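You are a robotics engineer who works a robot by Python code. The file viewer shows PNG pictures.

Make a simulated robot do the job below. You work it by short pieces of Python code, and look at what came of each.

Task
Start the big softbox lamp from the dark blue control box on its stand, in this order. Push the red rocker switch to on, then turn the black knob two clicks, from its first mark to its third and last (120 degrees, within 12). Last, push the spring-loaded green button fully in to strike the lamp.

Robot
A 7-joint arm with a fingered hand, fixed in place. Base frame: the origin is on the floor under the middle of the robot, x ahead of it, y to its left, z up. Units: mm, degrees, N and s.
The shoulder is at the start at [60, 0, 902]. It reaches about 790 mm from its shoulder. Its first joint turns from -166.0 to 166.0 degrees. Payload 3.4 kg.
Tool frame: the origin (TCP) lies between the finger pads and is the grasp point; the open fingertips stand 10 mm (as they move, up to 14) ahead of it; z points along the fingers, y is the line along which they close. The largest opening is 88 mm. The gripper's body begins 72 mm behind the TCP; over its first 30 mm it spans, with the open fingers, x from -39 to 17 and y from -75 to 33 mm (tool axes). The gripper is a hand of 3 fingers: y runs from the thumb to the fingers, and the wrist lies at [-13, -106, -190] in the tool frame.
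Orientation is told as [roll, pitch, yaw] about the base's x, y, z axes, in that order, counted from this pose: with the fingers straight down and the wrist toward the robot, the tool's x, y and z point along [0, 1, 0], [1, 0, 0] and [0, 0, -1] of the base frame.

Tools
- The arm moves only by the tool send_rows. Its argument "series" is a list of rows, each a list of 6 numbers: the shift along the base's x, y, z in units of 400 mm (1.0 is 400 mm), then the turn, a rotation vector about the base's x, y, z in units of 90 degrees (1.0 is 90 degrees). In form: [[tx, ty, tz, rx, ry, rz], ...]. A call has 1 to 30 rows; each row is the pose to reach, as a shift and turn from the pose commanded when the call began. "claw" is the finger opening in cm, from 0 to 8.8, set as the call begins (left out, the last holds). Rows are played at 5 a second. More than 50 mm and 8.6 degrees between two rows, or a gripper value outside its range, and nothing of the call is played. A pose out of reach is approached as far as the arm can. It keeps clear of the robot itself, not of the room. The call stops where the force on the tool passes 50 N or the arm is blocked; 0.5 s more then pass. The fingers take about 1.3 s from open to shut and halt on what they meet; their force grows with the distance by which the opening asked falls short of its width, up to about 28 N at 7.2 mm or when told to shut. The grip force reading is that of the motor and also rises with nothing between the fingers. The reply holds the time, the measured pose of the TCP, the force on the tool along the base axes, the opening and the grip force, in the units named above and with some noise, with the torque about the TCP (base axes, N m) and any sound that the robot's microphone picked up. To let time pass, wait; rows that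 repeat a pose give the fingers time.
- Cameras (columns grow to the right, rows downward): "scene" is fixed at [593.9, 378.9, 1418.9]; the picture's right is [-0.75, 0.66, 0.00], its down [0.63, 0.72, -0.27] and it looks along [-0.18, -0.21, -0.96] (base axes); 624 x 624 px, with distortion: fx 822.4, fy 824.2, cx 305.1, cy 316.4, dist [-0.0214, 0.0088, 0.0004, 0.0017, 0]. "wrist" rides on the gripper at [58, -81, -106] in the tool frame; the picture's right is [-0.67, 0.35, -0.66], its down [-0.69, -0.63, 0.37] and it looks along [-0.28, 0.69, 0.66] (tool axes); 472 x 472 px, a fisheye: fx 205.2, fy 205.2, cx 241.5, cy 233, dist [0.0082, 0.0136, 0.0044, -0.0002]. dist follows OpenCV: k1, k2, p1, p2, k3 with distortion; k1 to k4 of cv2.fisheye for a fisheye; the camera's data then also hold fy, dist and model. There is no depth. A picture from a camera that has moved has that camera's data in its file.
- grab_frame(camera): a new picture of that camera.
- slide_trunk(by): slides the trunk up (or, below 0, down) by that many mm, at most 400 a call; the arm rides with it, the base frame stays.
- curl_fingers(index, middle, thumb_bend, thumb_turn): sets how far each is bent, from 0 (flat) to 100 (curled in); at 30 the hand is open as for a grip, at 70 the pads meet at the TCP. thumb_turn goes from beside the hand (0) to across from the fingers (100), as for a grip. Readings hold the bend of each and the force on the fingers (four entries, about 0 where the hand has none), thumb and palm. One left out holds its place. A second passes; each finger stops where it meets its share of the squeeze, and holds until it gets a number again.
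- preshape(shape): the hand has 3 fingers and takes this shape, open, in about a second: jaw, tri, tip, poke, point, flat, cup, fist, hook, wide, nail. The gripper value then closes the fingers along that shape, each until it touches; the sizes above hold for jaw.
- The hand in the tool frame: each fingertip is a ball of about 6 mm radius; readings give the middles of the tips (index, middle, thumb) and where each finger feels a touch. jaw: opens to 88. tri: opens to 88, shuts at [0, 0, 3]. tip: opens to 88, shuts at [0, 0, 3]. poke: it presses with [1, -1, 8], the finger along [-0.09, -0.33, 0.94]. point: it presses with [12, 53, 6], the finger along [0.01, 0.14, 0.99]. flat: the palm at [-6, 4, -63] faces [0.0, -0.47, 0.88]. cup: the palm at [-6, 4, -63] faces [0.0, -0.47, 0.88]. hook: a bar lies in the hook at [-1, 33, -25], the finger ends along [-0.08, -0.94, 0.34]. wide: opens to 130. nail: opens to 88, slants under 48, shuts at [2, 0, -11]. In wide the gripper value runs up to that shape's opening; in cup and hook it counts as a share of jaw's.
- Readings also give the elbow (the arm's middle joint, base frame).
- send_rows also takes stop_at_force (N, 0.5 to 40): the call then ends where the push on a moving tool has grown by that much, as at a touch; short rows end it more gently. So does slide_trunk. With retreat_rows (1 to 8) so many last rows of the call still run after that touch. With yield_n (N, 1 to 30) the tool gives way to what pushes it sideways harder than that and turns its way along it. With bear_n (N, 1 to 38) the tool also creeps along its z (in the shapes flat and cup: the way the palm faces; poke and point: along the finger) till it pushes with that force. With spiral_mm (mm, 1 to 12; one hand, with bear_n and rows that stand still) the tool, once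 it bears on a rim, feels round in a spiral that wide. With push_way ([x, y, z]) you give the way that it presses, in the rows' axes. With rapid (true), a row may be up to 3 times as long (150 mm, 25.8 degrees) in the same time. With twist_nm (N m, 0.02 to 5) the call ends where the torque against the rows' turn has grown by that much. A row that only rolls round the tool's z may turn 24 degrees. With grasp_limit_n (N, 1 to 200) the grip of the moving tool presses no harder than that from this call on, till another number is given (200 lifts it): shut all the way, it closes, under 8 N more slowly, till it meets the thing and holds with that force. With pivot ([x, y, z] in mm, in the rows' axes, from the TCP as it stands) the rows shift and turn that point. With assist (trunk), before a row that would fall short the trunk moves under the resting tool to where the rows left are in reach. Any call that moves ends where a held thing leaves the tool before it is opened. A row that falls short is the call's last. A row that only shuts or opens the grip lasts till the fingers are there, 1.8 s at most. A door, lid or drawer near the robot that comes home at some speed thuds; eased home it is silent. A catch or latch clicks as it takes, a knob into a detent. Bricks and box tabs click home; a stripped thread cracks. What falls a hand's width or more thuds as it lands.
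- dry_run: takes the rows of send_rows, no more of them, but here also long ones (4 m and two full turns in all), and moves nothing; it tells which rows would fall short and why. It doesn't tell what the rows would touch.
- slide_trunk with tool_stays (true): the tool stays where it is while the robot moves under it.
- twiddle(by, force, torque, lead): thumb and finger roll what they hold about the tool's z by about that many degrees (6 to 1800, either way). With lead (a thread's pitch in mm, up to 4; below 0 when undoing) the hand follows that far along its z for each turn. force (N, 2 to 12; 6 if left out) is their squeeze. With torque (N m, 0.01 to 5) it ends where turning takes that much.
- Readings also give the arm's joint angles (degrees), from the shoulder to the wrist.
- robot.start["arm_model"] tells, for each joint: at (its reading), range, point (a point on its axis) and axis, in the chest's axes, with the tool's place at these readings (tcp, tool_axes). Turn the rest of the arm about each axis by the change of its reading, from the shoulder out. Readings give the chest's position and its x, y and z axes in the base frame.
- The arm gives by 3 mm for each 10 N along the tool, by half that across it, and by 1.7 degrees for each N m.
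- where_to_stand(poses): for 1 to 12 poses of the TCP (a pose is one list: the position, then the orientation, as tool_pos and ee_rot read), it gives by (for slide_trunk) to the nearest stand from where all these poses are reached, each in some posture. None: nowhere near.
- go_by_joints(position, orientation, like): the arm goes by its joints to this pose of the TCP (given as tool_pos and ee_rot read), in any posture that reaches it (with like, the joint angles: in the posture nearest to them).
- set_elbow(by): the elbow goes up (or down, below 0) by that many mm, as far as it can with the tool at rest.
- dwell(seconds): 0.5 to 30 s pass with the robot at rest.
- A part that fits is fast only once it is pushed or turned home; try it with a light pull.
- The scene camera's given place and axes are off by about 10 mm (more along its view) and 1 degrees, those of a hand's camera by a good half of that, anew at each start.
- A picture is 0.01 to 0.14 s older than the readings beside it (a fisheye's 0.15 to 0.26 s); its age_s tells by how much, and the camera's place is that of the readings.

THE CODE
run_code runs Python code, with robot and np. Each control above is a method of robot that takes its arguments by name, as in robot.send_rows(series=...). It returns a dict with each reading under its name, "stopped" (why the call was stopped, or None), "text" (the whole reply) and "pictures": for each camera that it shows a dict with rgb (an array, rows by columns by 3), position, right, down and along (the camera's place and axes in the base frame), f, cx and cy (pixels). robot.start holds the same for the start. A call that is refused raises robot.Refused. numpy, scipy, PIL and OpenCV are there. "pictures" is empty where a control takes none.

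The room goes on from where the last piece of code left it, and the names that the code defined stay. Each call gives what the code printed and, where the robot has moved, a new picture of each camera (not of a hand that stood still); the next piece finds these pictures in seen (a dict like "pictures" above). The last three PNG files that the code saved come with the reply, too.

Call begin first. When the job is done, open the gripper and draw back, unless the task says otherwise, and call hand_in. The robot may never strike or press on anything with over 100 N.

Request:
begin()

```text
The code runs in /workdir/runs/start0.
time_s: 0.0
tool_pos: [550.6, 97.4, 836.5]
ee_rot: [-0.1, 0.1, 0.0]
ft_force: [-0.3, 0.2, 0.6]
wrist_torque: [-0.01, -0.03, -0.01]
gripper_width: 87.3
gripper_force: 0.0
shape: jaw
bend: [30.0, 30.0, 30.0, 97.0]
finger forces: [0.1, 0.1, 0.1, 0.0, 0.0, 0.1]
fingertips: [[4.5, 49.1, 1.6], [-10.4, 50.7, 3.0], [0.7, -50.0, 0.3]]
joint angles: [-33.4, 17.1, -24.2, 102.6, -1.3, 25.4, 13.4]
elbow: [156.6, 47.0, 1144.1]
trunk travel left (down, up): [-375.0, 215.0]
chest position: [-0.2, -0.1, 901.7]
chest axes: [[1.0, 0.0, 0.0002], [0.0, 1.0, -0.0007], [-0.0002, 0.0007, 1.0]]
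at 0 s; pictures: scene, wrist
```

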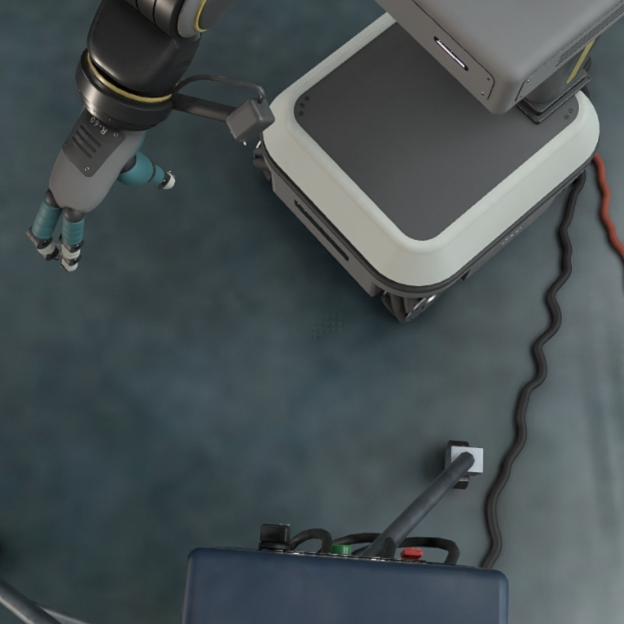

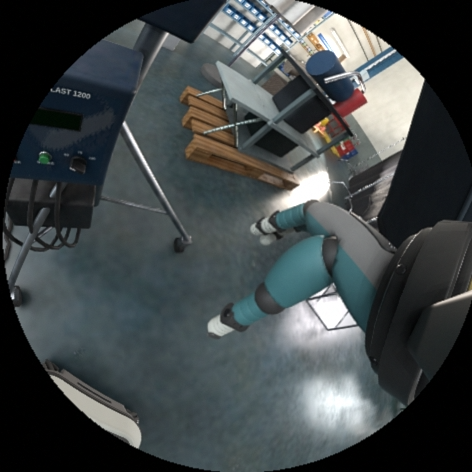

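```python
import json, cv2
from PIL import Image
for k,v in robot.start.items():
    if k!='pictures': print(k, v)
for c,p in robot.start['pictures'].items():
    print(c,{k:v for k,v in p.items() if k!='rgb'})
def crop(p,x0,y0,x1,y1,s,name):
    im=Image.fromarray(p['rgb'].astype('uint8')).crop((x0,y0,x1,y1)).resize(((x1-x0)*s,(y1-y0)*s),Image.BICUBIC); im.save(name)
P0=robot.start['pictures']
crop(P0['scene'],170,480,530,624,3,'a.png')
crop(P0['wrist'],0,30,200,300,4,'b.png')
```

```text
stopped None
text time_s: 0.0
tool_pos: [550.6, 97.4, 836.5]
ee_rot: [-0.1, 0.1, 0.0]
ft_force: [-0.3, 0.2, 0.6]
wrist_torque: [-0.01, -0.03, -0.01]
gripper_width: 87.3
gripper_force: 0.0
shape: jaw
bend: [30.0, 30.0, 30.0, 97.0]
finger forces: [0.1, 0.1, 0.1, 0.0, 0.0, 0.1]
fingertips: [[4.5, 49.1, 1.6], [-10.4, 50.7, 3.0], [0.7, -50.0, 0.3]]
joint angles: [-33.4, 17.1, -24.2, 102.6, -1.3, 25.4, 13.4]
elbow: [156.6, 47.0, 1144.1]
trunk travel left (down, up): [-375.0, 215.0]
chest position: [-0.2, -0.1, 901.7]
chest axes: [[1.0, 0.0, 0.0002], [0.0, 1.0, -0.0007], [-0.0002, 0.0007, 1.0]]
time_s 0.0
tool_pos [550.6, 97.4, 836.5]
ee_rot [-0.1, 0.1, 0.0]
ft_force [-0.3, 0.2, 0.6]
wrist_torque [-0.01, -0.03, -0.01]
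gripper_width 87.3
gripper_force 0.0
shape jaw
bend [30.0, 30.0, 30.0, 97.0]
finger forces [0.1, 0.1, 0.1, 0.0, 0.0, 0.1]
fingertips [[4.5, 49.1, 1.6], [-10.4, 50.7, 3.0], [0.7, -50.0, 0.3]]
joint angles [-33.4, 17.1, -24.2, 102.6, -1.3, 25.4, 13.4]
elbow [156.6, 47.0, 1144.1]
trunk travel left (down, up) [-375.0, 215.0]
chest position [-0.2, -0.1, 901.7]
chest axes [[1.0, 0.0, 0.0002], [0.0, 1.0, -0.0007], [-0.0002, 0.0007, 1.0]]
arm_model {'at': [-33.35, 17.08, -24.17, 102.58, -1.29, 25.43, 13.4], 'range': [[-164.0, 164.0], [-84.0, 118.0], [-147.0, 147.0], [2.0, 147.0], [-164.0, 164.0], [-115.0, 115.0], [-172.0, 172.0]], 'point': [[60.2, -0.5, -153.2], [60.2, -0.7, 0.3], [79.4, 11.9, 75.0], [156.8, 45.9, 240.1], [259.3, 62.2, 223.3], [444.6, 83.2, 124.1], [486.7, 83.2, 68.2]], 'axis': [[-0.0002, 0.0007, -1.0], [-0.5498, 0.8353, 0.0007], [0.2456, 0.1608, 0.956], [-0.1748, 0.9773, -0.1195], [0.8771, 0.0994, -0.4698], [-0.1848, 0.9729, -0.1391], [0.6019, 0.0001, -0.7986]], 'slides': [False, False, False, False, False, False, False], 'tcp': [550.5, 95.9, -65.7], 'tool_axes': [[0.0003, 1.0, 0.0004], [1.0, -0.0003, 0.0], [0.0, 0.0004, -1.0]]}
scene {'position': array([ 593.9,  378.9, 1418.9]), 'right': array([-0.7519,  0.6593,  0.    ]), 'down': array([ 0.634 ,  0.723 , -0.2744]), 'along': array([-0.1809, -0.2063, -0.9616]), 'f': 822.4, 'cx': 305.1, 'cy': 316.4, 'fy': 824.2, 'dist': array([-0.0214,  0.0088,  0.0004,  0.0017,  0.    ]), 'model': 'radial', 'age_s': 0.059}
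wrist {'position': array([469.8, 155.3, 939.9]), 'right': array([ 0.3478, -0.6694,  0.6565]), 'down': array([-0.6288, -0.6859, -0.3664]), 'along': array([ 0.6955, -0.2854, -0.6595]), 'f': 205.2, 'cx': 241.5, 'cy': 233.0, 'fy': 205.2, 'dist': array([ 0.0082,  0.0136,  0.0044, -0.0002]), 'model': 'fisheye', 'age_s': 0.255}
at 0 s; pictures: a.png, b.png
```

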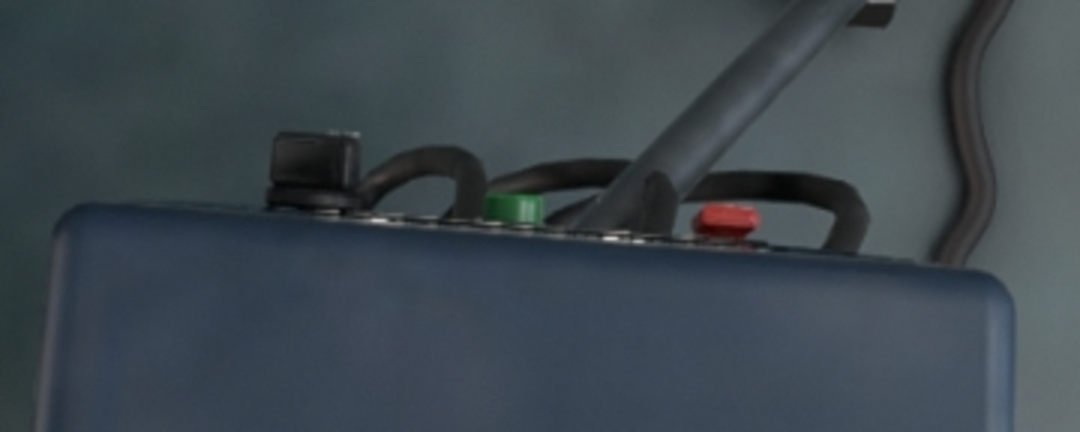

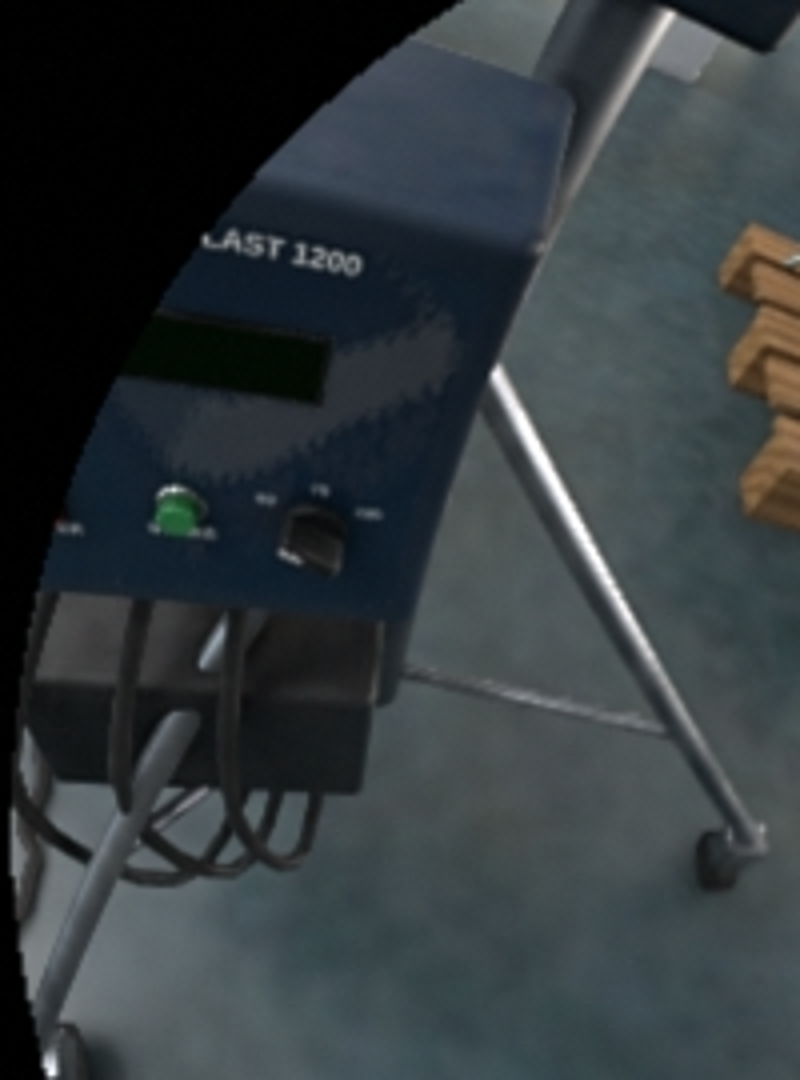

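```python
from scipy.spatial.transform import Rotation as Rot
np.set_printoptions(precision=2,suppress=True,linewidth=150)
def KD(p):
    return np.array([[p['f'],0,p['cx']],[0,p['fy'],p['cy']],[0,0,1.]]),np.array(p['dist'],float)
def CR(p): return np.array([p['right'],p['down'],p['along']]).T
def ray(p,u,v):
    K,D=KD(p); pt=np.array([[[u,v]]],float)
    if p['model']=='fisheye':
        x=(u-p['cx'])/p['f'];y=(v-p['cy'])/p['fy'];td=np.hypot(x,y);t=td
        for i in range(20):
            t=t-(t*(1+D[0]*t**2+D[1]*t**4+D[2]*t**6+D[3]*t**8)-td)/(1+3*D[0]*t**2+5*D[1]*t**4+7*D[2]*t**6+9*D[3]*t**8)
        d=np.array([np.sin(t)*x/td,np.sin(t)*y/td,np.cos(t)])
    else:
        q=cv2.undistortPoints(pt,K,D)[0,0]; d=np.array([q[0],q[1],1])
    d=CR(p)@d
    return np.array(p['position'],float),d/np.linalg.norm(d)
def proj(p,X):
    X=np.atleast_2d(X); c=(X-p['position'])@CR(p); K,D=KD(p)
    if p['model']=='fisheye':
        r=np.hypot(c[:,0],c[:,1]); t=np.arctan2(r,c[:,2]); td=t*(1+D[0]*t**2+D[1]*t**4+D[2]*t**6+D[3]*t**8)
        return np.stack([p['cx']+p['f']*td*c[:,0]/r,p['cy']+p['fy']*td*c[:,1]/r],1)
    return cv2.projectPoints(c.reshape(-1,1,3),np.zeros(3),np.zeros(3),K,D)[0].reshape(-1,2)
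def tri(rays):
    A=np.zeros((3,3));b=np.zeros(3)
    for o,d in rays:
        M=np.eye(3)-np.outer(d,d);A+=M;b+=M@o
    X=np.linalg.solve(A,b)
    return X,[round(float(np.linalg.norm(np.cross(X-o,d))),1) for o,d in rays]
S=P0['scene'];W=P0['wrist']
print('green',tri([ray(S,341.5,546),ray(W,44,159)]))
print('knob',tri([ray(S,275.5,525),ray(W,78,168)]))
print('corner',tri([ray(S,190,551),ray(W,135,92)]))
for z in [650,700,750,800,850,900]:
    out=[]
    for uv in [(341.5,546),(275,525),(412,550),(195,548),(500,570)]:
        o,d=ray(S,*uv); out.append(o+d*(z-o[2])/d[2])
    print(np.array(out).ravel())
```

```text
green (array([575.18, 392.08, 633.47]), [10.9, 10.9])
knob (array([608.12, 336.59, 642.71]), [11.4, 11.4])
corner (array([663.89, 316.19, 787.59]), [8.7, 8.7])
[566.27 397.03 650.   599.41 343.61 650.   520.87 441.45 650.   666.91 311.34 650.   473.49 506.01 650.  ]
[568.07 395.85 700.   599.05 345.9  700.   525.61 437.39 700.   662.16 315.73 700.   481.32 497.74 700.  ]
[569.87 394.67 750.   598.69 348.2  750.   530.36 433.32 750.   657.41 320.13 750.   489.15 489.48 750.  ]
[571.66 393.49 800.   598.34 350.49 800.   535.11 429.25 800.   652.66 324.52 800.   496.98 481.21 800.  ]
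[573.46 392.31 850.   597.98 352.79 850.   539.86 425.18 850.   647.92 328.91 850.   504.81 472.95 850.  ]
[575.26 391.13 900.   597.62 355.08 900.   544.61 421.12 900.   643.17 333.31 900.   512.64 464.68 900.  ]
at 0 s; pictures: none, as the robot has not moved
```

```python
R0=np.array([[0,1,0],[1,0,0],[0,0,-1.]]).T
def toR(e): return Rot.from_euler('xyz',e,degrees=True).as_matrix()@R0
def toE(R): return Rot.from_matrix(R@R0.T).as_euler('xyz',degrees=True)
st=dict(robot.start)
def upd(r):
    global st
    st=r; return r
def cur(): return np.array(st['tool_pos'],float),toR(st['ee_rot'])
def rows_to(p,R,step=30,astep=6,frm=None):
    p0,Rc=frm if frm is not None else cur()
    dp=np.array(p,float)-p0; rv=Rot.from_matrix(R@Rc.T).as_rotvec(degrees=True)
    n=int(max(1,np.ceil(np.linalg.norm(dp)/step),np.ceil(np.linalg.norm(rv)/astep)))
    return [list(np.r_[dp*i/n/400,rv*i/n/90]) for i in range(1,n+1)]
def brief(r):
    print({k:r.get(k) for k in ['time_s','tool_pos','ee_rot','ft_force','wrist_torque','gripper_width','joint angles','elbow','stopped']})
def go(p,R,step=30,astep=6,**kw):
    rows=rows_to(p,R,step,astep)
    r=upd(robot.send_rows(series=rows,**kw)); brief(r); return r
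Rv=toR([0,-30,60])
print(Rv, Rv@np.array([-.28,.69,.66]), Rv@np.array([58,-81,-106]))
pv=np.array([500,230,720.])
print(robot.dry_run(series=rows_to(pv,Rv))['text'])
```

```text
[[-0.87  0.43  0.25]
 [ 0.5   0.75  0.43]
 [-0.    0.5  -0.87]] [ 0.71  0.66 -0.23] [-111.8   -77.65   51.3 ]
every row is in reach
fingertips at the last pose, as now bent (base frame): [[517.0, 269.0, 742.0], [530.0, 263.0, 742.0], [478.0, 192.0, 694.0]]
at 0 s; pictures: scene, wrist
```

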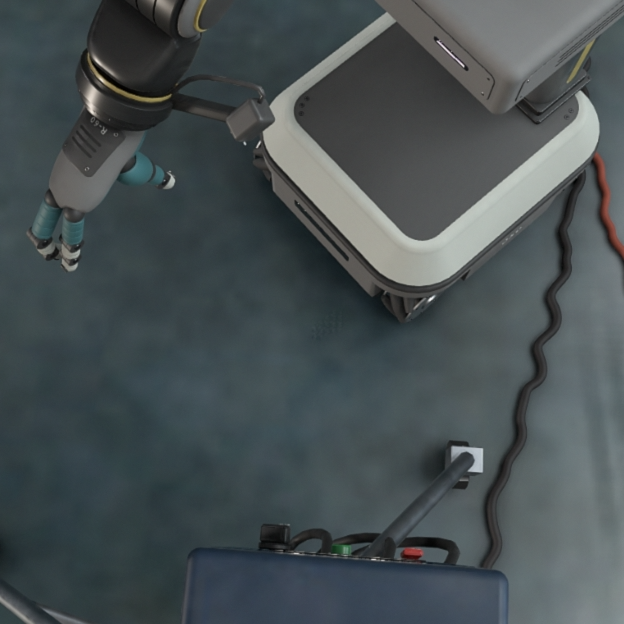

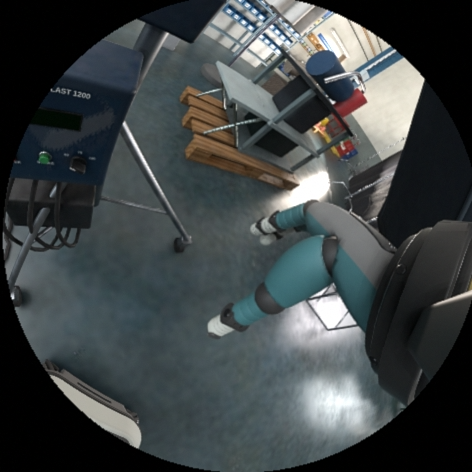

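```python
r=go([530,230,700],toR([0,-20,40]))
```

```text
{'time_s': 2.1, 'tool_pos': [531.0, 229.7, 699.0], 'ee_rot': [-0.1, -20.2, 39.9], 'ft_force': [-0.5, -0.4, 0.3], 'wrist_torque': [0.03, -0.04, -0.01], 'gripper_width': 87.4, 'joint angles': [17.5, 45.5, 40.1, 112.7, -14.9, -20.1, -23.2], 'elbow': [258.8, -41.4, 1063.2], 'stopped': None}
at 2 s; pictures: scene, wrist
```

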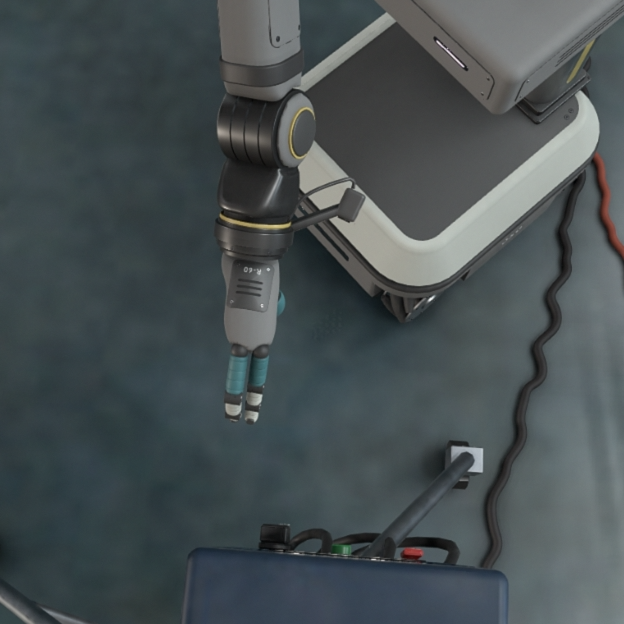

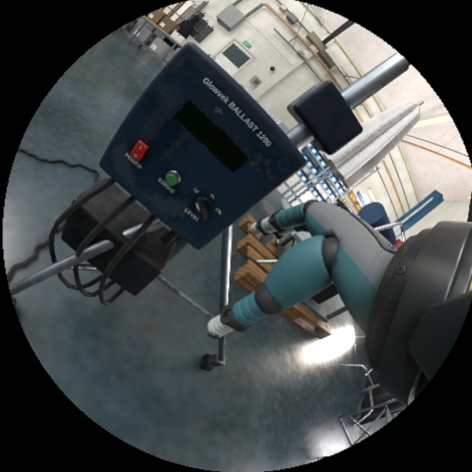

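```python
V=[dict(robot.grab_frame(camera='wrist')['pictures']['wrist'])]
nrm=np.array([.709,.705,0]);nrm/=np.linalg.norm(nrm)
def frame(n): 
    rt=np.cross(n,[0,0,1.]);rt/=np.linalg.norm(rt);up=np.cross(rt,n);return rt,up
def rect(p,c,n,w,h,s,name=None):
    rt,up=frame(n)
    a,b=np.meshgrid((np.arange(int(w*s))-w*s/2)/s,-(np.arange(int(h*s))-h*s/2)/s)
    X=c+a.reshape(-1,1)*rt+b.reshape(-1,1)*up
    uv=proj(p,X).astype('float32').reshape(a.shape+(2,))
    im=cv2.remap(p['rgb'].astype('uint8'),uv[...,0],uv[...,1],cv2.INTER_CUBIC)
    if name: Image.fromarray(im).save(name)
    return im
rect(V[0],np.array([580,400,680.]),nrm,300,260,4,'a.png')
crop(V[0],100,110,260,260,6,'b.png')
print({k:v for k,v in V[0].items() if k!='rgb'})
```

```text
{'position': array([407.6, 202.8, 769.8]), 'right': array([ 0.51, -0.45,  0.74]), 'down': array([ 0.08, -0.82, -0.56]), 'along': array([ 0.86,  0.34, -0.38]), 'f': 205.2, 'cx': 241.5, 'cy': 233.0, 'fy': 205.2, 'dist': array([ 0.01,  0.01,  0.  , -0.  ]), 'model': 'fisheye', 'age_s': 0.23}
at 2 s; pictures: a.png, b.png
```

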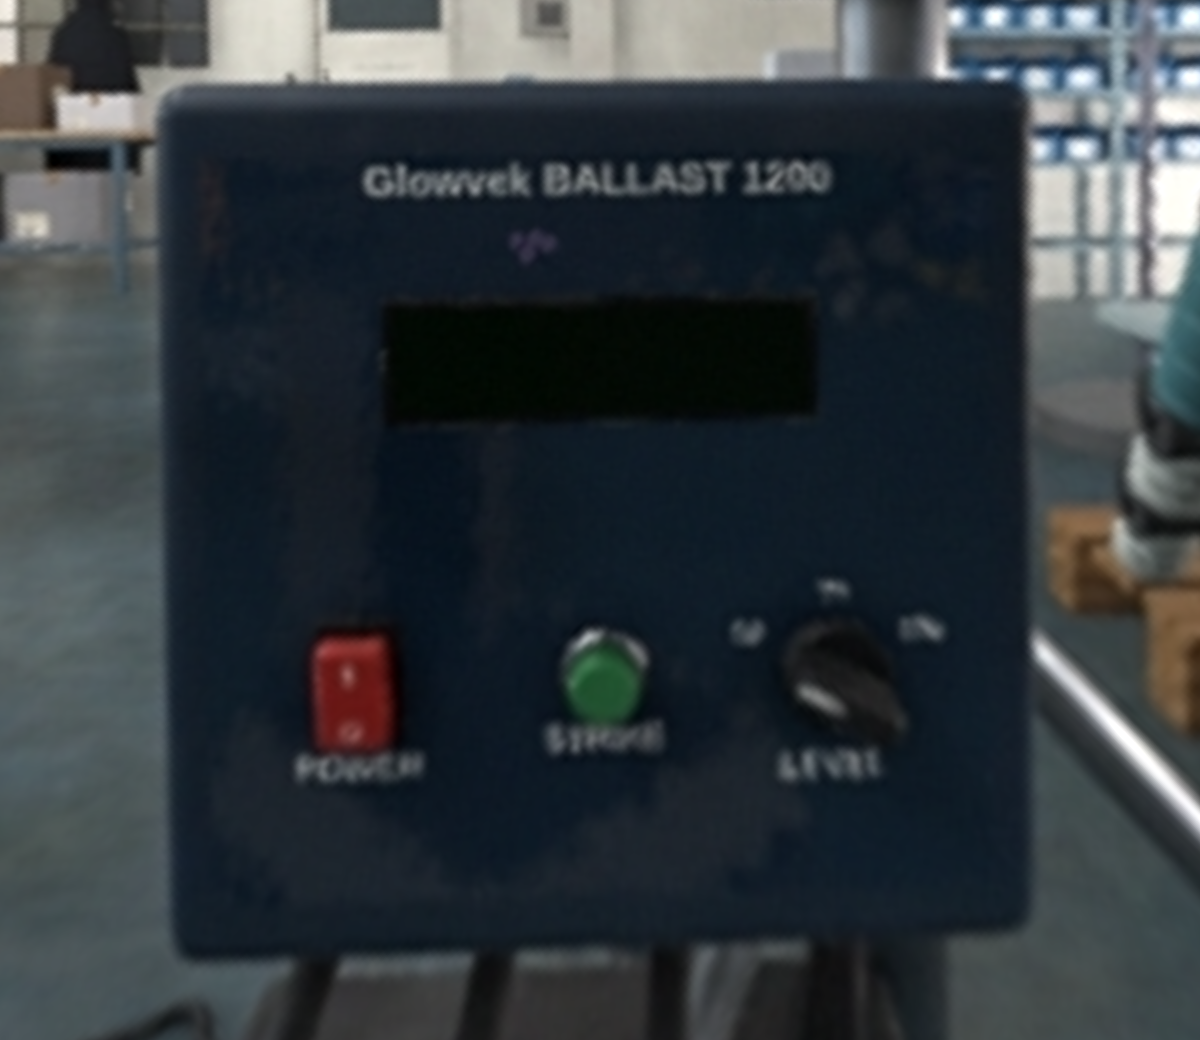

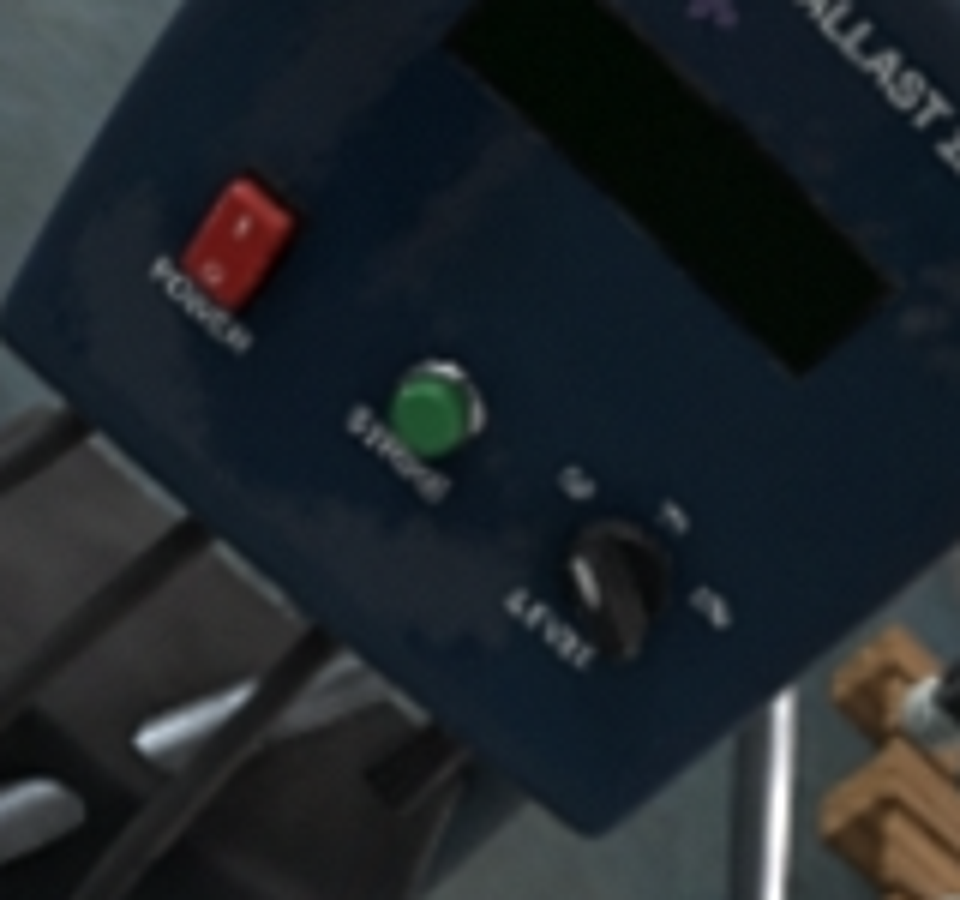

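```python
rt,up=frame(nrm)
def Rphi(phi,n=None):
    n=nrm if n is None else n
    rt,up=frame(n);a=np.radians(phi);y=np.cos(a)*up+np.sin(a)*rt
    return np.array([np.cross(y,n),y,n]).T
AM=robot.start['arm_model']
def fk(q,cz=901.7):
    T=np.eye(4);pts=[]
    for i in range(7):
        a=np.array(AM['axis'][i]);a=a/np.linalg.norm(a);p=np.array(AM['point'][i])
        pts.append(T[:3,:3]@p+T[:3,3]+[0,0,cz])
        Rr=Rot.from_rotvec(a*np.radians(q[i]-AM['at'][i])).as_matrix()
        M=np.eye(4);M[:3,:3]=Rr;M[:3,3]=p-Rr@p;T=T@M
    return T[:3,:3]@np.array(AM['tcp'])+T[:3,3]+[0,0,cz],T[:3,:3]@np.array(AM['tool_axes']).T,np.array(pts)
print(fk(st['joint angles'])[:2],cur())
from scipy.optimize import least_squares
lo=np.array(AM['range'])[:,0];hi=np.array(AM['range'])[:,1]
def ik(p,R,q0,cz=901.7):
    def f(q):
        pp,RR,_=fk(q,cz)
        return np.r_[pp-p,Rot.from_matrix(RR@R.T).as_rotvec()*200,(q-q0)*0.02]
    s=least_squares(f,np.clip(q0,lo+.1,hi-.1),bounds=(lo,hi));return s.x,np.linalg.norm(s.fun[:6])
K0=np.array([607,345,640.])
for cz in [901.7,700]:
  for seq in [(0,30,60,90,120,150),(0,-30,-60,-90,-120,-150)]:
    q=np.array(st['joint angles'])
    for ph in seq:
        q,e=ik(K0,Rphi(ph),q,cz);print(cz,ph,q.round(),round(e,1),fk(q,cz)[2][3].round())
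```

```text
(array([531.23, 229.51, 699.05]), array([[-0.64,  0.72,  0.26],
       [ 0.77,  0.6 ,  0.22],
       [ 0.  ,  0.35, -0.94]])) (array([531. , 229.7, 699. ]), array([[-0.64,  0.72,  0.27],
       [ 0.77,  0.6 ,  0.22],
       [-0.  ,  0.35, -0.94]]))
901.7 0 [-25. 118.   2.  18. -17. -82.  13.] 14.1 [253.  92. 750.]
901.7 30 [-31. 118.   3.  19.   3. -78.  30.] 2.6 [242. 113. 750.]
901.7 60 [-29. 102.  16.  47.   8. -80.  44.] 0.0 [272. 129. 816.]
901.7 90 [-22.  92.  28.  64.  12. -72.  58.] 0.0 [295. 111. 865.]
901.7 120 [-12.  85.  39.  75.  16. -59.  69.] 0.0 [312.  74. 898.]
901.7 150 [ -0.  83.  49.  80.  22. -40.  78.] 0.0 [321.  27. 910.]
901.7 0 [-25. 118.   2.  18. -17. -82.  13.] 14.1 [253.  92. 750.]
901.7 -30 [-22. 118. -11.  14. -25. -81.  -3.] 15.9 [261.  74. 751.]
901.7 -60 [-20. 114. -24.  14. -33. -80. -18.] 8.2 [276.  64. 766.]
901.7 -90 [-16. 115. -34.   2. -44. -71. -29.] 6.0 [280.  43. 765.]
901.7 -120 [-17. 111. -43.   2. -53. -64. -41.] 28.9 [291.  46. 786.]
901.7 -150 [-20. 107. -52.   2. -63. -54. -50.] 55.2 [297.  58. 805.]
700 0 [  1.  78.  40.  75. -49. -80.  -8.] 0.0 [321.  18. 729.]
700 30 [  4.  82.  52.  81. -36. -79.  -0.] 0.0 [322.  10. 714.]
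700 60 [  7.  87.  65.  87. -21. -78.   6.] 0.0 [323.  -0. 702.]
700 90 [ 10.  91.  79.  92.  -5. -75.  11.] 0.0 [322. -11. 687.]
700 120 [ 12.  97.  92.  93.  13. -71.  15.] 0.0 [320. -20. 671.]
700 150 [ 13. 103. 105.  92.  32. -67.  18.] 0.0 [317. -27. 652.]
700 0 [  1.  78.  40.  75. -49. -80.  -8.] 0.0 [321.  18. 729.]
700 -30 [ -2.  73.  29.  70. -61. -78. -18.] 0.0 [317.  24. 748.]
700 -60 [ -5.  66.  20.  68. -73. -74. -28.] 0.0 [310.  30. 776.]
700 -90 [ -9.  58.  11.  70. -83. -66. -41.] 0.0 [295.  41. 811.]
700 -120 [-15.  49.   5.  75. -92. -54. -54.] 0.0 [271.  57. 846.]
700 -150 [ -22.   41.    0.   81. -101.  -36.  -67.] 0.0 [242.  74. 874.]
at 2 s; pictures: none, as the robot has not moved
```

```python
r=upd(robot.slide_trunk(by=-130,tool_stays=True));brief(r);print(r['chest position'])
B0=np.array([578,393,640.])
tgt=B0-nrm*140+rt*40+up*0
rows=rows_to(tgt,Rphi(90));print(len(rows),tgt)
print(robot.dry_run(series=rows)['text'])
```

```text
{'time_s': 4.7, 'tool_pos': [530.7, 229.8, 699.2], 'ee_rot': [0.0, -20.1, 39.9], 'ft_force': [0.6, -0.5, -0.2], 'wrist_torque': [-0.04, -0.02, -0.01], 'gripper_width': 87.4, 'joint angles': [32.3, 28.7, 58.5, 112.5, -9.4, -1.8, -19.9], 'elbow': [195.6, -52.9, 992.5], 'stopped': None}
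[-0.5, 1.3, 772.0]
18 [506.93 265.92 640.  ]
every row is in reach
fingertips at the last pose, as now bent (base frame): [[542.0, 233.0, 645.0], [544.0, 233.0, 631.0], [472.0, 302.0, 639.0]]
at 5 s; pictures: scene, wrist
```

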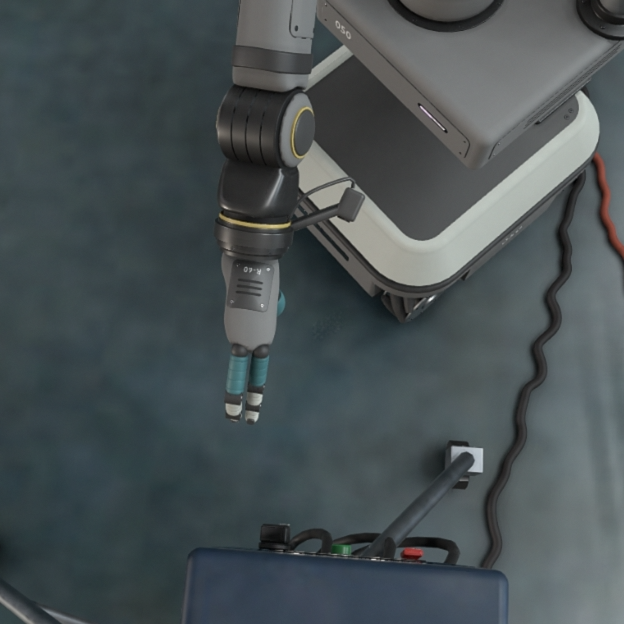

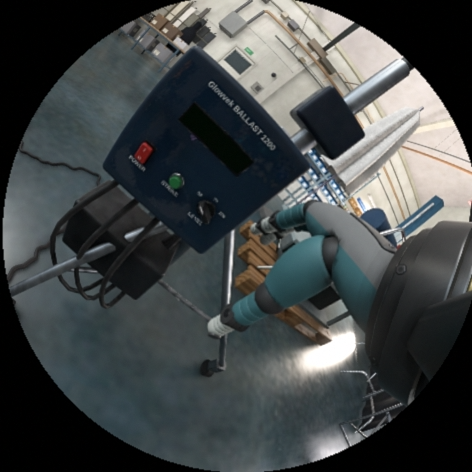

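```python
def snap(w=0.6):
    r=upd(robot.dwell(seconds=w))
    p=dict(robot.grab_frame(camera='wrist')['pictures']['wrist']);p['tp']=np.array(r['tool_pos']);p['tR']=toR(r['ee_rot']);p['tips']=r['fingertips']
    return p
V=[snap()]
Image.fromarray(V[0]['rgb'].astype('uint8')).save('c.png')
r=go(tgt,Rphi(90))
V.append(snap())
rect(V[0],np.array([580,400,680.]),nrm,300,260,3,'a.png')
rect(V[1],np.array([580,400,680.]),nrm,300,260,3,'b.png')
```

```text
{'time_s': 9.8, 'tool_pos': [506.3, 265.8, 640.4], 'ee_rot': [90.2, -0.2, -45.1], 'ft_force': [0.0, 0.0, -0.3], 'wrist_torque': [0.0, -0.01, 0.0], 'gripper_width': 87.4, 'joint angles': [24.5, 91.0, 63.6, 120.3, -14.7, -91.1, 22.0], 'elbow': [308.9, -79.6, 755.4], 'stopped': None}
at 10 s; pictures: scene, wrist, c.png, a.png, b.png
```

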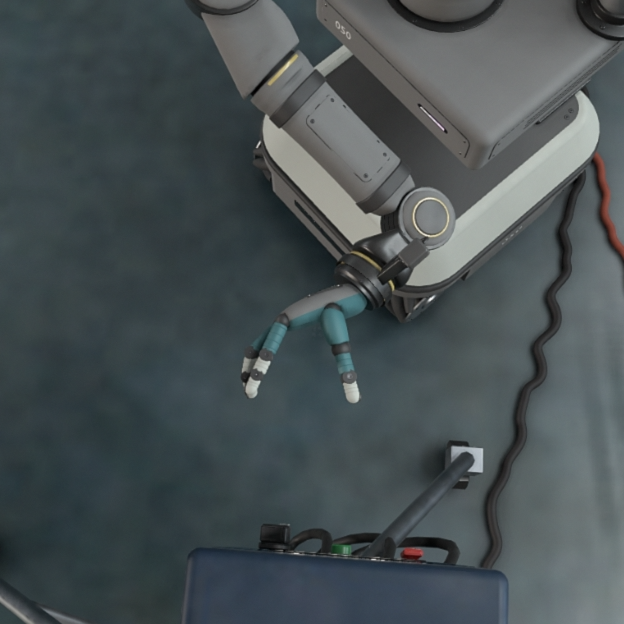

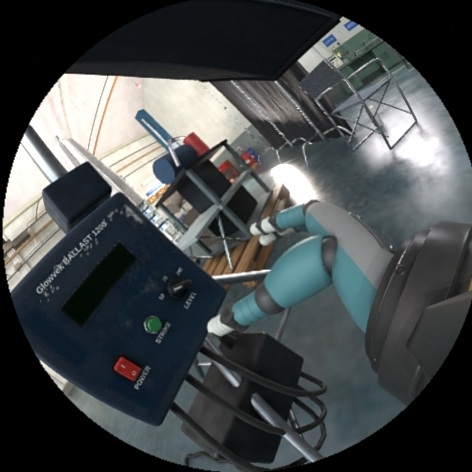

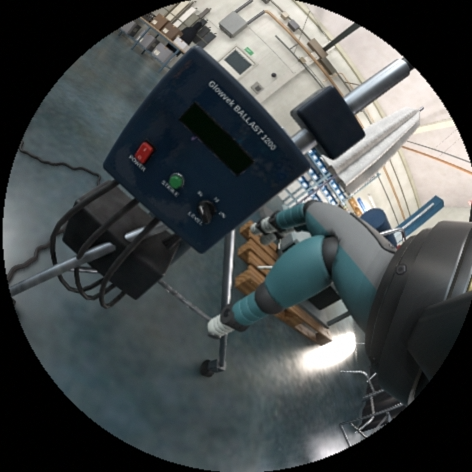

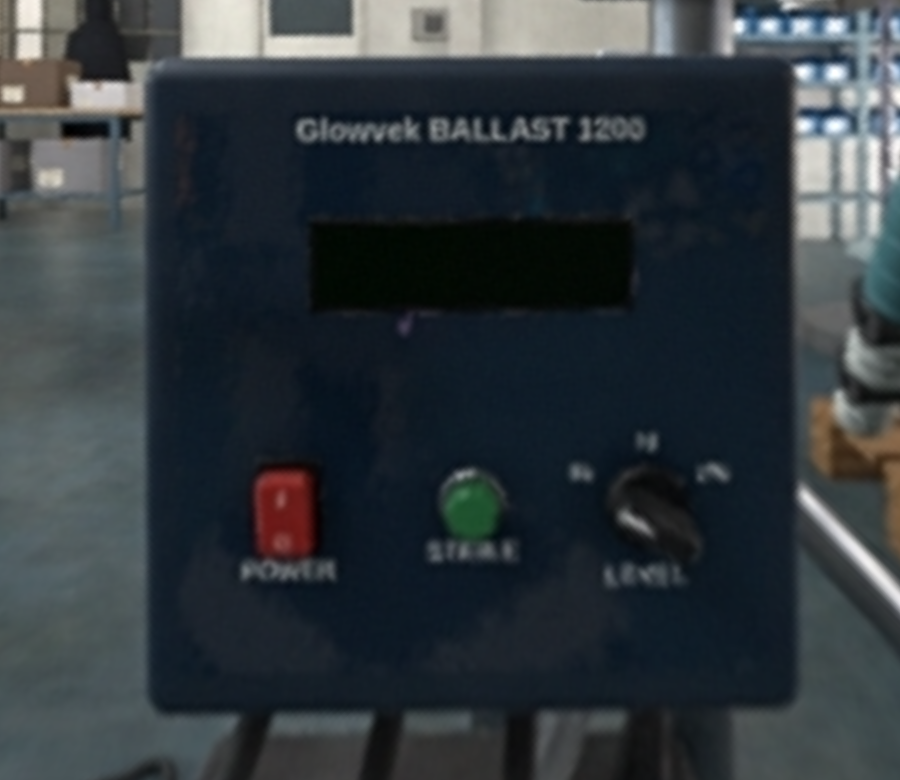

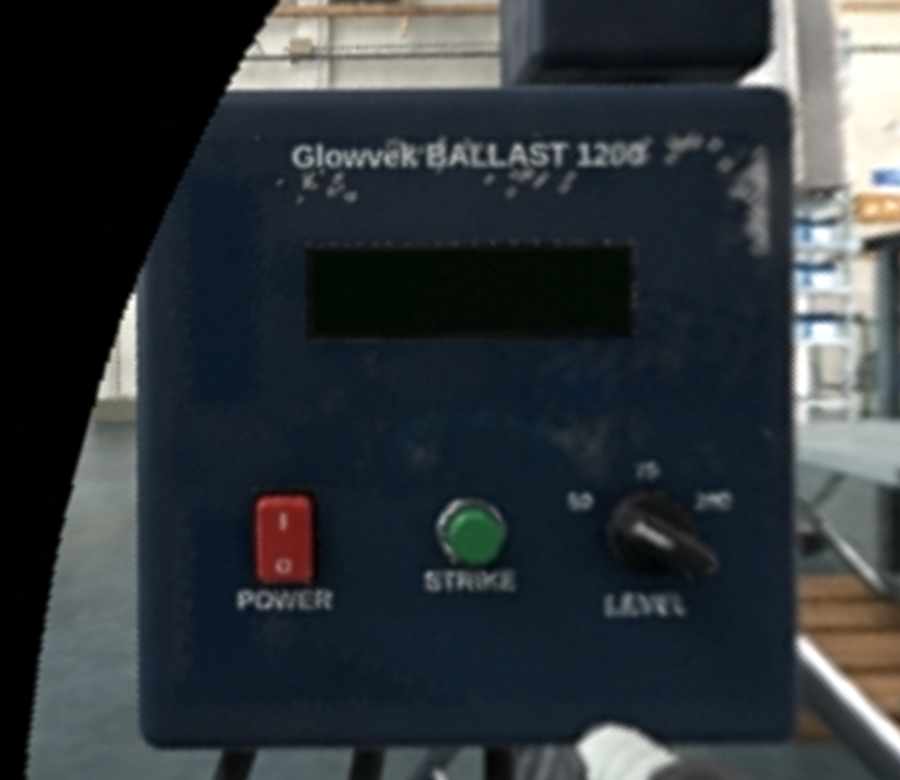

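```python
print('black obj',[ray(V[1],*uv)[1] for uv in [(303,78),(340,17),(70,72)]],V[1]['position'])
print([ray(W,*uv)[1] for uv in [(378,225),(425,82),(395,245)]],W['position'])
print(tri([ray(V[1],303,78),ray(W,378,225)]),tri([ray(V[1],340,17),ray(W,378,225)]))
r=upd(robot.preshape(shape='poke'));print(r['fingertips'])
def P(a,b,d): return B0+rt*a+up*b-nrm*d
for (a,b,d,ph) in [(20,-30,80,90),(40,-40,90,135),(30,20,90,45),(100,0,90,70),(-20,0,80,100)]:
    go(P(a,b,d),Rphi(ph));V.append(snap())
ims=[rect(v,np.array([580,400,680.]),nrm,240,240,2) for v in V[1:]]
Image.fromarray(np.vstack([np.hstack(ims[:3]),np.hstack(ims[3:6])])).save('a.png')
```

```text
black obj [array([ 0.73, -0.68,  0.09]), array([ 0.49, -0.85,  0.19]), array([0.68, 0.02, 0.73])] [375.3 248.4 697.2]
[array([ 0.78, -0.61, -0.1 ]), array([ 0.91, -0.2 ,  0.37]), array([ 0.71, -0.7 , -0.06])] [469.8 155.3 939.9]
(array([1238.09, -496.8 ,  814.77]), [46.6, 46.6]) (array([592.95, -14.9 , 840.98]), [97.1, 97.1])
[[2.0, 4.5, 4.1], [-8.2, -3.2, -34.8], [9.9, 2.3, -32.2]]
{'time_s': 13.1, 'tool_pos': [535.2, 324.2, 610.3], 'ee_rot': [90.2, -0.2, -45.2], 'ft_force': [0.3, 0.5, 0.1], 'wrist_torque': [-0.03, 0.02, -0.01], 'gripper_width': 0.1, 'joint angles': [11.8, 98.1, 65.0, 102.0, -15.4, -87.4, 22.3], 'elbow': [317.7, -22.7, 724.7], 'stopped': None}
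{'time_s': 15.8, 'tool_pos': [541.6, 300.7, 599.5], 'ee_rot': [89.5, 45.2, -45.6], 'ft_force': [0.1, 0.0, 0.3], 'wrist_torque': [-0.02, -0.02, -0.02], 'gripper_width': 0.1, 'joint angles': [25.9, 103.0, 78.6, 111.0, 8.9, -70.0, 35.4], 'elbow': [303.8, -79.6, 707.7], 'stopped': None}
{'time_s': 20.1, 'tool_pos': [537.2, 308.1, 658.5], 'ee_rot': [89.6, -45.1, -44.9], 'ft_force': [-0.2, 0.3, -0.4], 'wrist_torque': [0.0, -0.02, -0.01], 'gripper_width': 0.1, 'joint angles': [6.5, 81.8, 46.8, 100.4, -27.8, -96.0, 7.1], 'elbow': [322.4, -7.2, 791.6], 'stopped': None}
{'time_s': 22.1, 'tool_pos': [584.5, 256.7, 641.5], 'ee_rot': [90.2, -19.9, -45.1], 'ft_force': [-0.4, 0.0, -0.2], 'wrist_torque': [0.01, -0.04, -0.01], 'gripper_width': 0.1, 'joint angles': [17.2, 84.4, 53.3, 101.2, -21.2, -84.1, 23.9], 'elbow': [319.6, -51.8, 783.7], 'stopped': None}
{'time_s': 24.4, 'tool_pos': [506.8, 351.6, 639.1], 'ee_rot': [89.7, 10.2, -45.5], 'ft_force': [0.3, -0.3, -0.5], 'wrist_torque': [0.01, -0.03, 0.01], 'gripper_width': 0.1, 'joint angles': [7.5, 94.3, 70.4, 106.2, -3.0, -91.0, 25.8], 'elbow': [321.1, -2.1, 745.9], 'stopped': None}
at 25 s; pictures: scene, wrist, a.png
```

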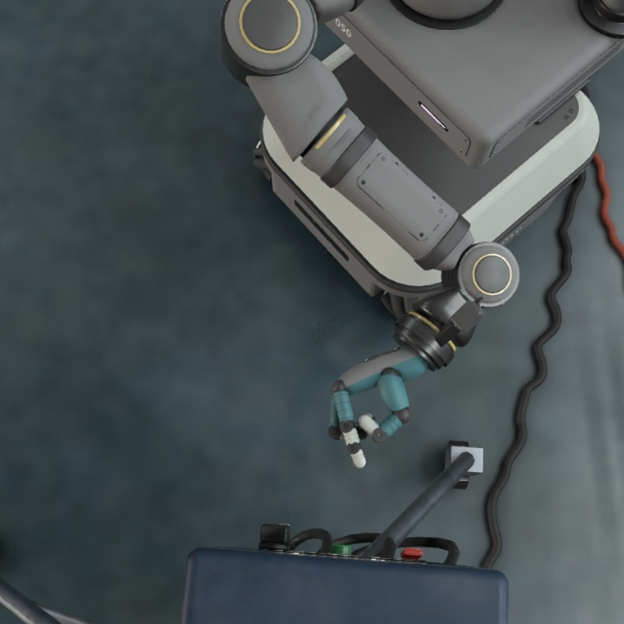

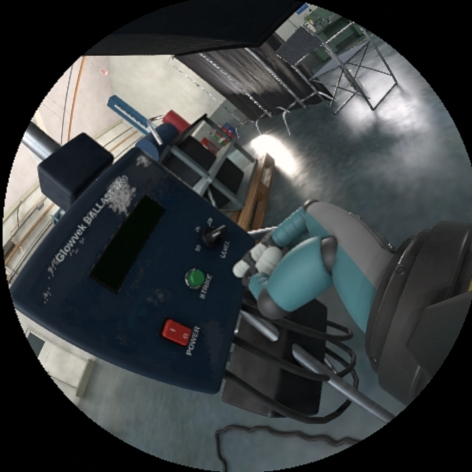

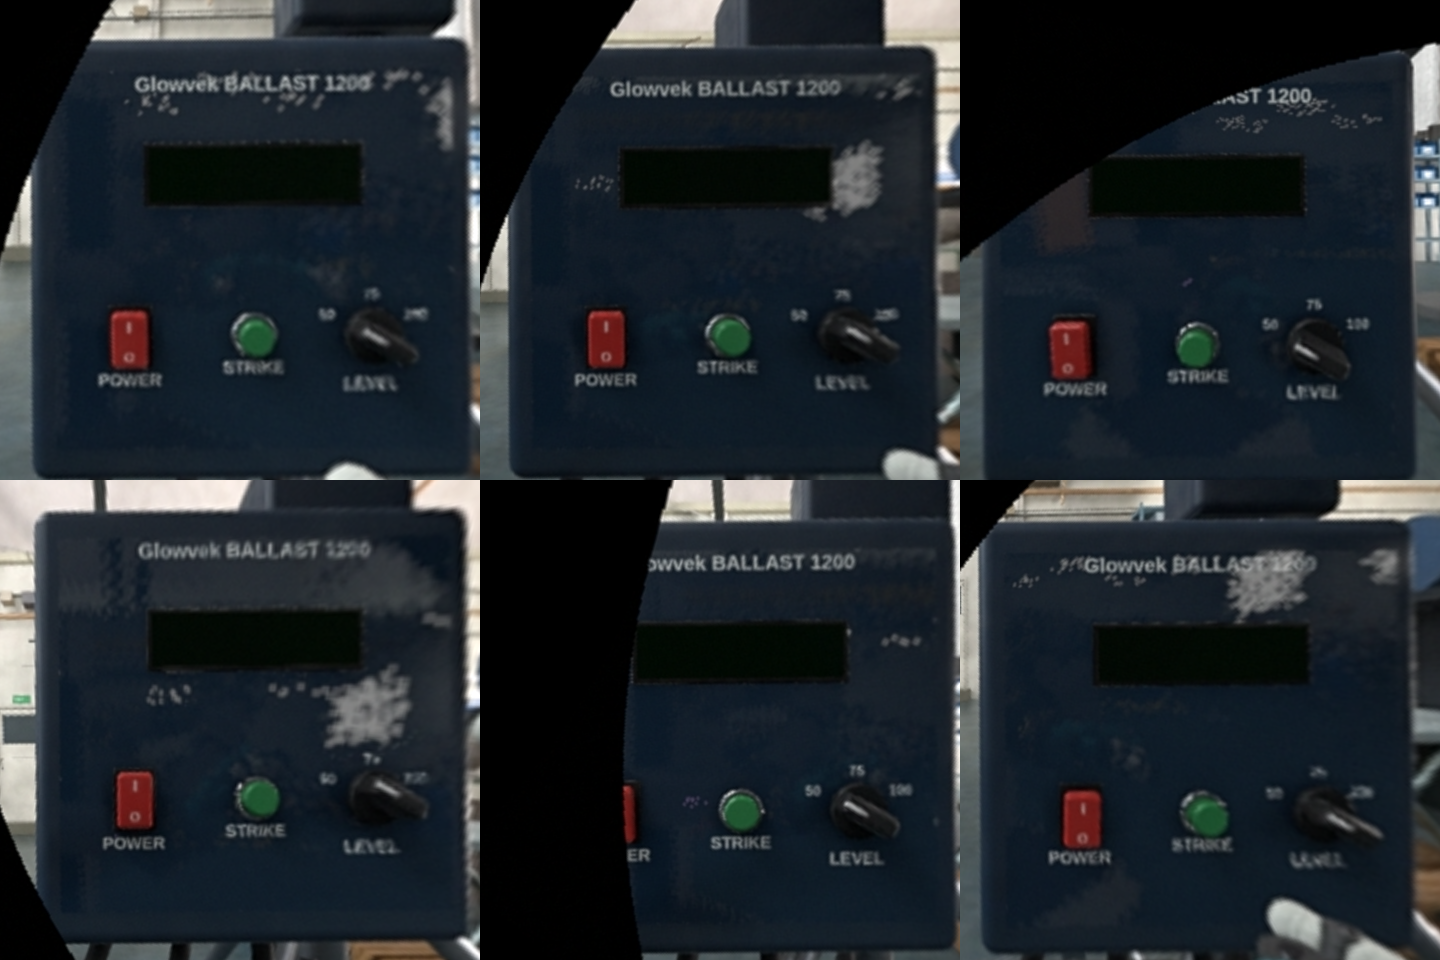

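```python
C0=np.array([580,400,680.]);sc=4
RI=[rect(v,C0,nrm,240,240,sc) for v in V]
def r2X(x,y): return C0+rt*(x-480)/sc-up*(y-480)/sc
ref=2
# (x,y at 2px/mm in the view V[2]), half sizes
F={'POWER':(125.5,380,36,9),'STRIKE':(247,368,34,7),'LEVEL':(362,383,30,9),'50':(319,315,11,9),'75':(363,295,11,9),'BALL':(262,89,36,11),'Glow':(155,90,30,11),
 'dBL':(141,207,12,12),'dTR':(352,148,10,10),'dBR':(352,207,10,10),'dTL':(141,149,12,12),'green':(251,338,16,16),'I':(126,327,9,11),'O':(126,356,9,9)}
obs={}
for k,(x,y,w,h) in F.items():
    x,y,w,h=[int(t*2) for t in (x,y,w,h)]
    T=RI[ref][y-h:y+h+1,x-w:x+w+1];out=[]
    for i,im in enumerate(RI):
        m=50;y0=max(0,y-h-m);x0=max(0,x-w-m)
        res=cv2.matchTemplate(im[y0:y+h+m+1,x0:x+w+m+1],T,cv2.TM_CCOEFF_NORMED)
        _,mx,_,loc=cv2.minMaxLoc(res)
        xx,yy=x0+loc[0]+w,y0+loc[1]+h
        out.append((xx-x,yy-y,round(mx,2)))
        if mx>0.7: obs[(k,i)]=proj(V[i],r2X(xx,yy))[0]
    print(k,out)
```

```text
POWER [(14, -39, 0.88), (9, 1, 0.95), (0, 0, 1.0), (-20, 18, 0.96), (16, -33, 0.98), (27, -9, 0.25), (-12, -5, 0.96)]
STRIKE [(15, -38, 0.87), (13, 0, 0.93), (0, 0, 1.0), (-19, 19, 0.95), (16, -33, 0.95), (27, -9, 0.96), (-11, -5, 0.93)]
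LEVEL [(16, -39, 0.89), (17, 1, 0.93), (0, 0, 1.0), (-18, 19, 0.92), (17, -32, 0.93), (27, -9, 0.95), (-10, -5, 0.87)]
50 [(17, -39, 0.92), (16, -2, 0.98), (0, 0, 1.0), (-18, 18, 0.96), (17, -33, 0.94), (28, -9, 0.97), (-10, -4, 0.96)]
75 [(17, -40, 0.91), (18, -3, 0.96), (0, 0, 1.0), (-17, 19, 0.94), (17, -33, 0.81), (28, -9, 0.95), (-9, -5, 0.95)]
BALL [(18, -43, 0.95), (14, -10, 0.91), (0, 0, 1.0), (-17, 18, 0.24), (17, -36, 0.94), (28, -11, 0.98), (-11, -7, 0.76)]
Glow [(16, -44, 0.94), (10, -9, 0.95), (0, 0, 1.0), (26, -14, 0.12), (17, -37, 0.95), (48, -11, 0.46), (-12, -8, 0.92)]
dBL [(13, -40, 0.97), (8, -5, 0.97), (0, 0, 1.0), (-23, 17, 0.9), (16, -33, 0.96), (39, -12, 0.7), (-14, -7, 0.95)]
dTR [(21, -39, 0.78), (19, -6, 0.79), (0, 0, 1.0), (-17, 17, 0.78), (14, 27, 0.63), (15, -10, 0.8), (-7, -6, 0.76)]
dBR [(-34, 19, 0.53), (19, 34, 0.73), (0, 0, 1.0), (40, -36, 0.81), (-40, 50, 0.75), (22, 30, 0.77), (21, -50, 0.7)]
dTL [(13, -42, 0.94), (8, -6, 0.94), (0, 0, 1.0), (50, 20, 0.49), (16, -35, 0.89), (50, -8, 0.48), (-14, -7, 0.94)]
green [(6, -30, 0.81), (12, 0, 0.9), (0, 0, 1.0), (-35, 27, 0.79), (16, -36, 0.89), (22, -11, 0.8), (-4, 2, 0.91)]
I [(3, -27, 0.93), (5, 2, 0.98), (0, 0, 1.0), (-40, 25, 0.96), (18, -42, 0.99), (41, -31, 0.42), (-6, 4, 0.98)]
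O [(4, -31, 0.87), (6, 1, 0.96), (0, 0, 1.0), (-37, 23, 0.97), (18, -40, 0.98), (50, 38, 0.53), (-7, 3, 0.97)]
at 25 s; pictures: none, as the robot has not moved
```

```python
obs={k:v for k,v in obs.items() if k[0] not in('dBR','dTR') and k!=('dBL',5)}
names=sorted({k[0] for k in obs});onp=[k for k in names if k not in('green','I','O')]
def corr(v,m,e=None):
    Rt=v['tR'];q=dict(v)
    dR=Rt@Rot.from_rotvec(m[3:6],degrees=True).as_matrix()@Rt.T
    pos=np.array(v['position'])+Rt@m[:3]
    if e is not None:
        dR=Rot.from_rotvec(e[3:],degrees=True).as_matrix()@dR;pos=pos+e[:3]
    C=dR@CR(v);q['position']=pos;q['right'],q['down'],q['along']=C.T
    return q
def unpack(x):
    m=x[:6];yaw,tilt,d=x[6:9];E=x[9:9+6*len(V)].reshape(-1,6);pp=x[9+6*len(V):].reshape(-1,3)
    n=np.array([np.cos(np.radians(yaw))*np.cos(np.radians(tilt)),np.sin(np.radians(yaw))*np.cos(np.radians(tilt)),np.sin(np.radians(tilt))])
    return m,n,d,E,dict(zip(names,pp))
def res(x):
    m,n,d,E,pp=unpack(x);out=[]
    cs=[corr(v,m,E[i]) for i,v in enumerate(V)]
    for (k,i),uv in obs.items(): out+=list((proj(cs[i],pp[k])[0]-uv)/0.3)
    for k in onp: out.append(((pp[k]-C0)@n-d)/0.2)
    out+=list(m[:3]/5)+list(m[3:]/0.6)+list(E[:,:3].ravel()/0.7)+list(E[:,3:].ravel()/0.2)+[x[7]/0.5]
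    return np.array(out)
x0=np.r_[np.zeros(6),45,0,0,np.zeros(6*len(V)),np.array([r2X(F[k][0]*2,F[k][1]*2) for k in names]).ravel()]
s=least_squares(res,x0,loss='soft_l1');m,n,d,E,pp=unpack(s.x)
cov=np.linalg.inv(s.jac.T@s.jac);sd=np.sqrt(np.diag(cov))
print(s.x[:9],sd[:9],s.cost);print(E)
print('rms px',np.sqrt(np.mean(s.fun[:2*len(obs)]**2))*.3)
r2,u2=frame(n)
for j,k in enumerate(names): print(k,pp[k],np.array([(pp[k]-C0)@r2,(pp[k]-C0)@u2,d-(pp[k]-C0)@n]),sd[9+6*len(V)+3*j:][:3])
```

```text
[ 10.37 -10.01  -9.11   0.15   0.1    0.54  44.91   0.23   2.98] [0.98 1.35 1.72 0.24 0.23 0.34 0.4  0.34 1.91] 24.05798093608968
[[-0.05 -0.    0.12  0.03 -0.    0.03]
 [ 0.03  0.32 -0.09  0.05  0.06  0.09]
 [-0.19 -0.26 -0.18  0.    0.01 -0.05]
 [ 0.41  0.09  0.42  0.04 -0.04  0.  ]
 [-0.36 -0.12 -0.03 -0.07  0.01 -0.02]
 [-0.28 -0.2   0.3   0.02 -0.09 -0.04]
 [ 0.53  0.2  -0.6   0.02  0.09  0.01]]
rms px 0.17050902626975373
50 [607.05 377.25 650.14] [ 35.21 -29.87  -0.  ] [1.76 1.22 0.86]
75 [623.62 360.57 660.55] [ 58.72 -19.46  -0.  ] [1.84 1.13 0.86]
BALL [586.06 397.64 770.73] [ 5.95 90.72 -0.02] [1.79 1.43 1.13]
Glow [545.93 437.89 770.84] [-50.89  90.83  -0.  ] [1.74 1.66 1.23]
I [526.78 442.35 646.72] [-67.56 -33.24  10.92] [1.66 1.72 1.04]
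LEVEL [622.98 361.47 613.75] [ 57.64 -66.26   0.01] [1.86 1.19 1.04]
O [528.07 443.85 631.68] [-67.72 -48.29   9.  ] [1.67 1.77 1.09]
POWER [534.28 450.52 616.59] [-68.06 -63.42  -0.04] [1.65 1.8  1.17]
STRIKE [579.84 404.7  622.33] [ -3.44 -57.68   0.01] [1.68 1.43 0.99]
dBL [540.16 443.98 708.5 ] [-59.27  28.49   0.03] [1.67 1.63 1.04]
dTL [540.31 443.67 739.39] [-58.95  59.38   0.02] [1.7  1.65 1.13]
green [574.34 399.17 639.67] [ -3.41 -40.31   7.74] [1.76 1.42 0.95]
at 25 s; pictures: none, as the robot has not moved
```

```python
def mark(v,pts,box,s_,cols=None):
    x0,y0,x1,y1=box
    im=cv2.resize(v['rgb'].astype('uint8')[y0:y1,x0:x1],None,fx=s_,fy=s_,interpolation=cv2.INTER_CUBIC)
    for uv,c,rad in pts:
        cv2.circle(im,(int((uv[0]-x0+.5)*s_),int((uv[1]-y0+.5)*s_)),int(rad*s_),c,1)
    return im
ims=[]
for v in (V[1],V[6]):
    tips=[v['tp']+v['tR']@np.array(t) for t in v['tips']]
    pts=[]
    for t in tips:
        for q,c in((v,(255,0,0)),(corr(v,m),(0,255,0))):
            pts.append((proj(q,t)[0],c,205*6/np.linalg.norm(t-q['position'])))
    ims.append(mark(v,pts,(190,195,310,355),6))
Image.fromarray(np.hstack(ims)).save('a.png')
```

```text
at 25 s; pictures: a.png
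```

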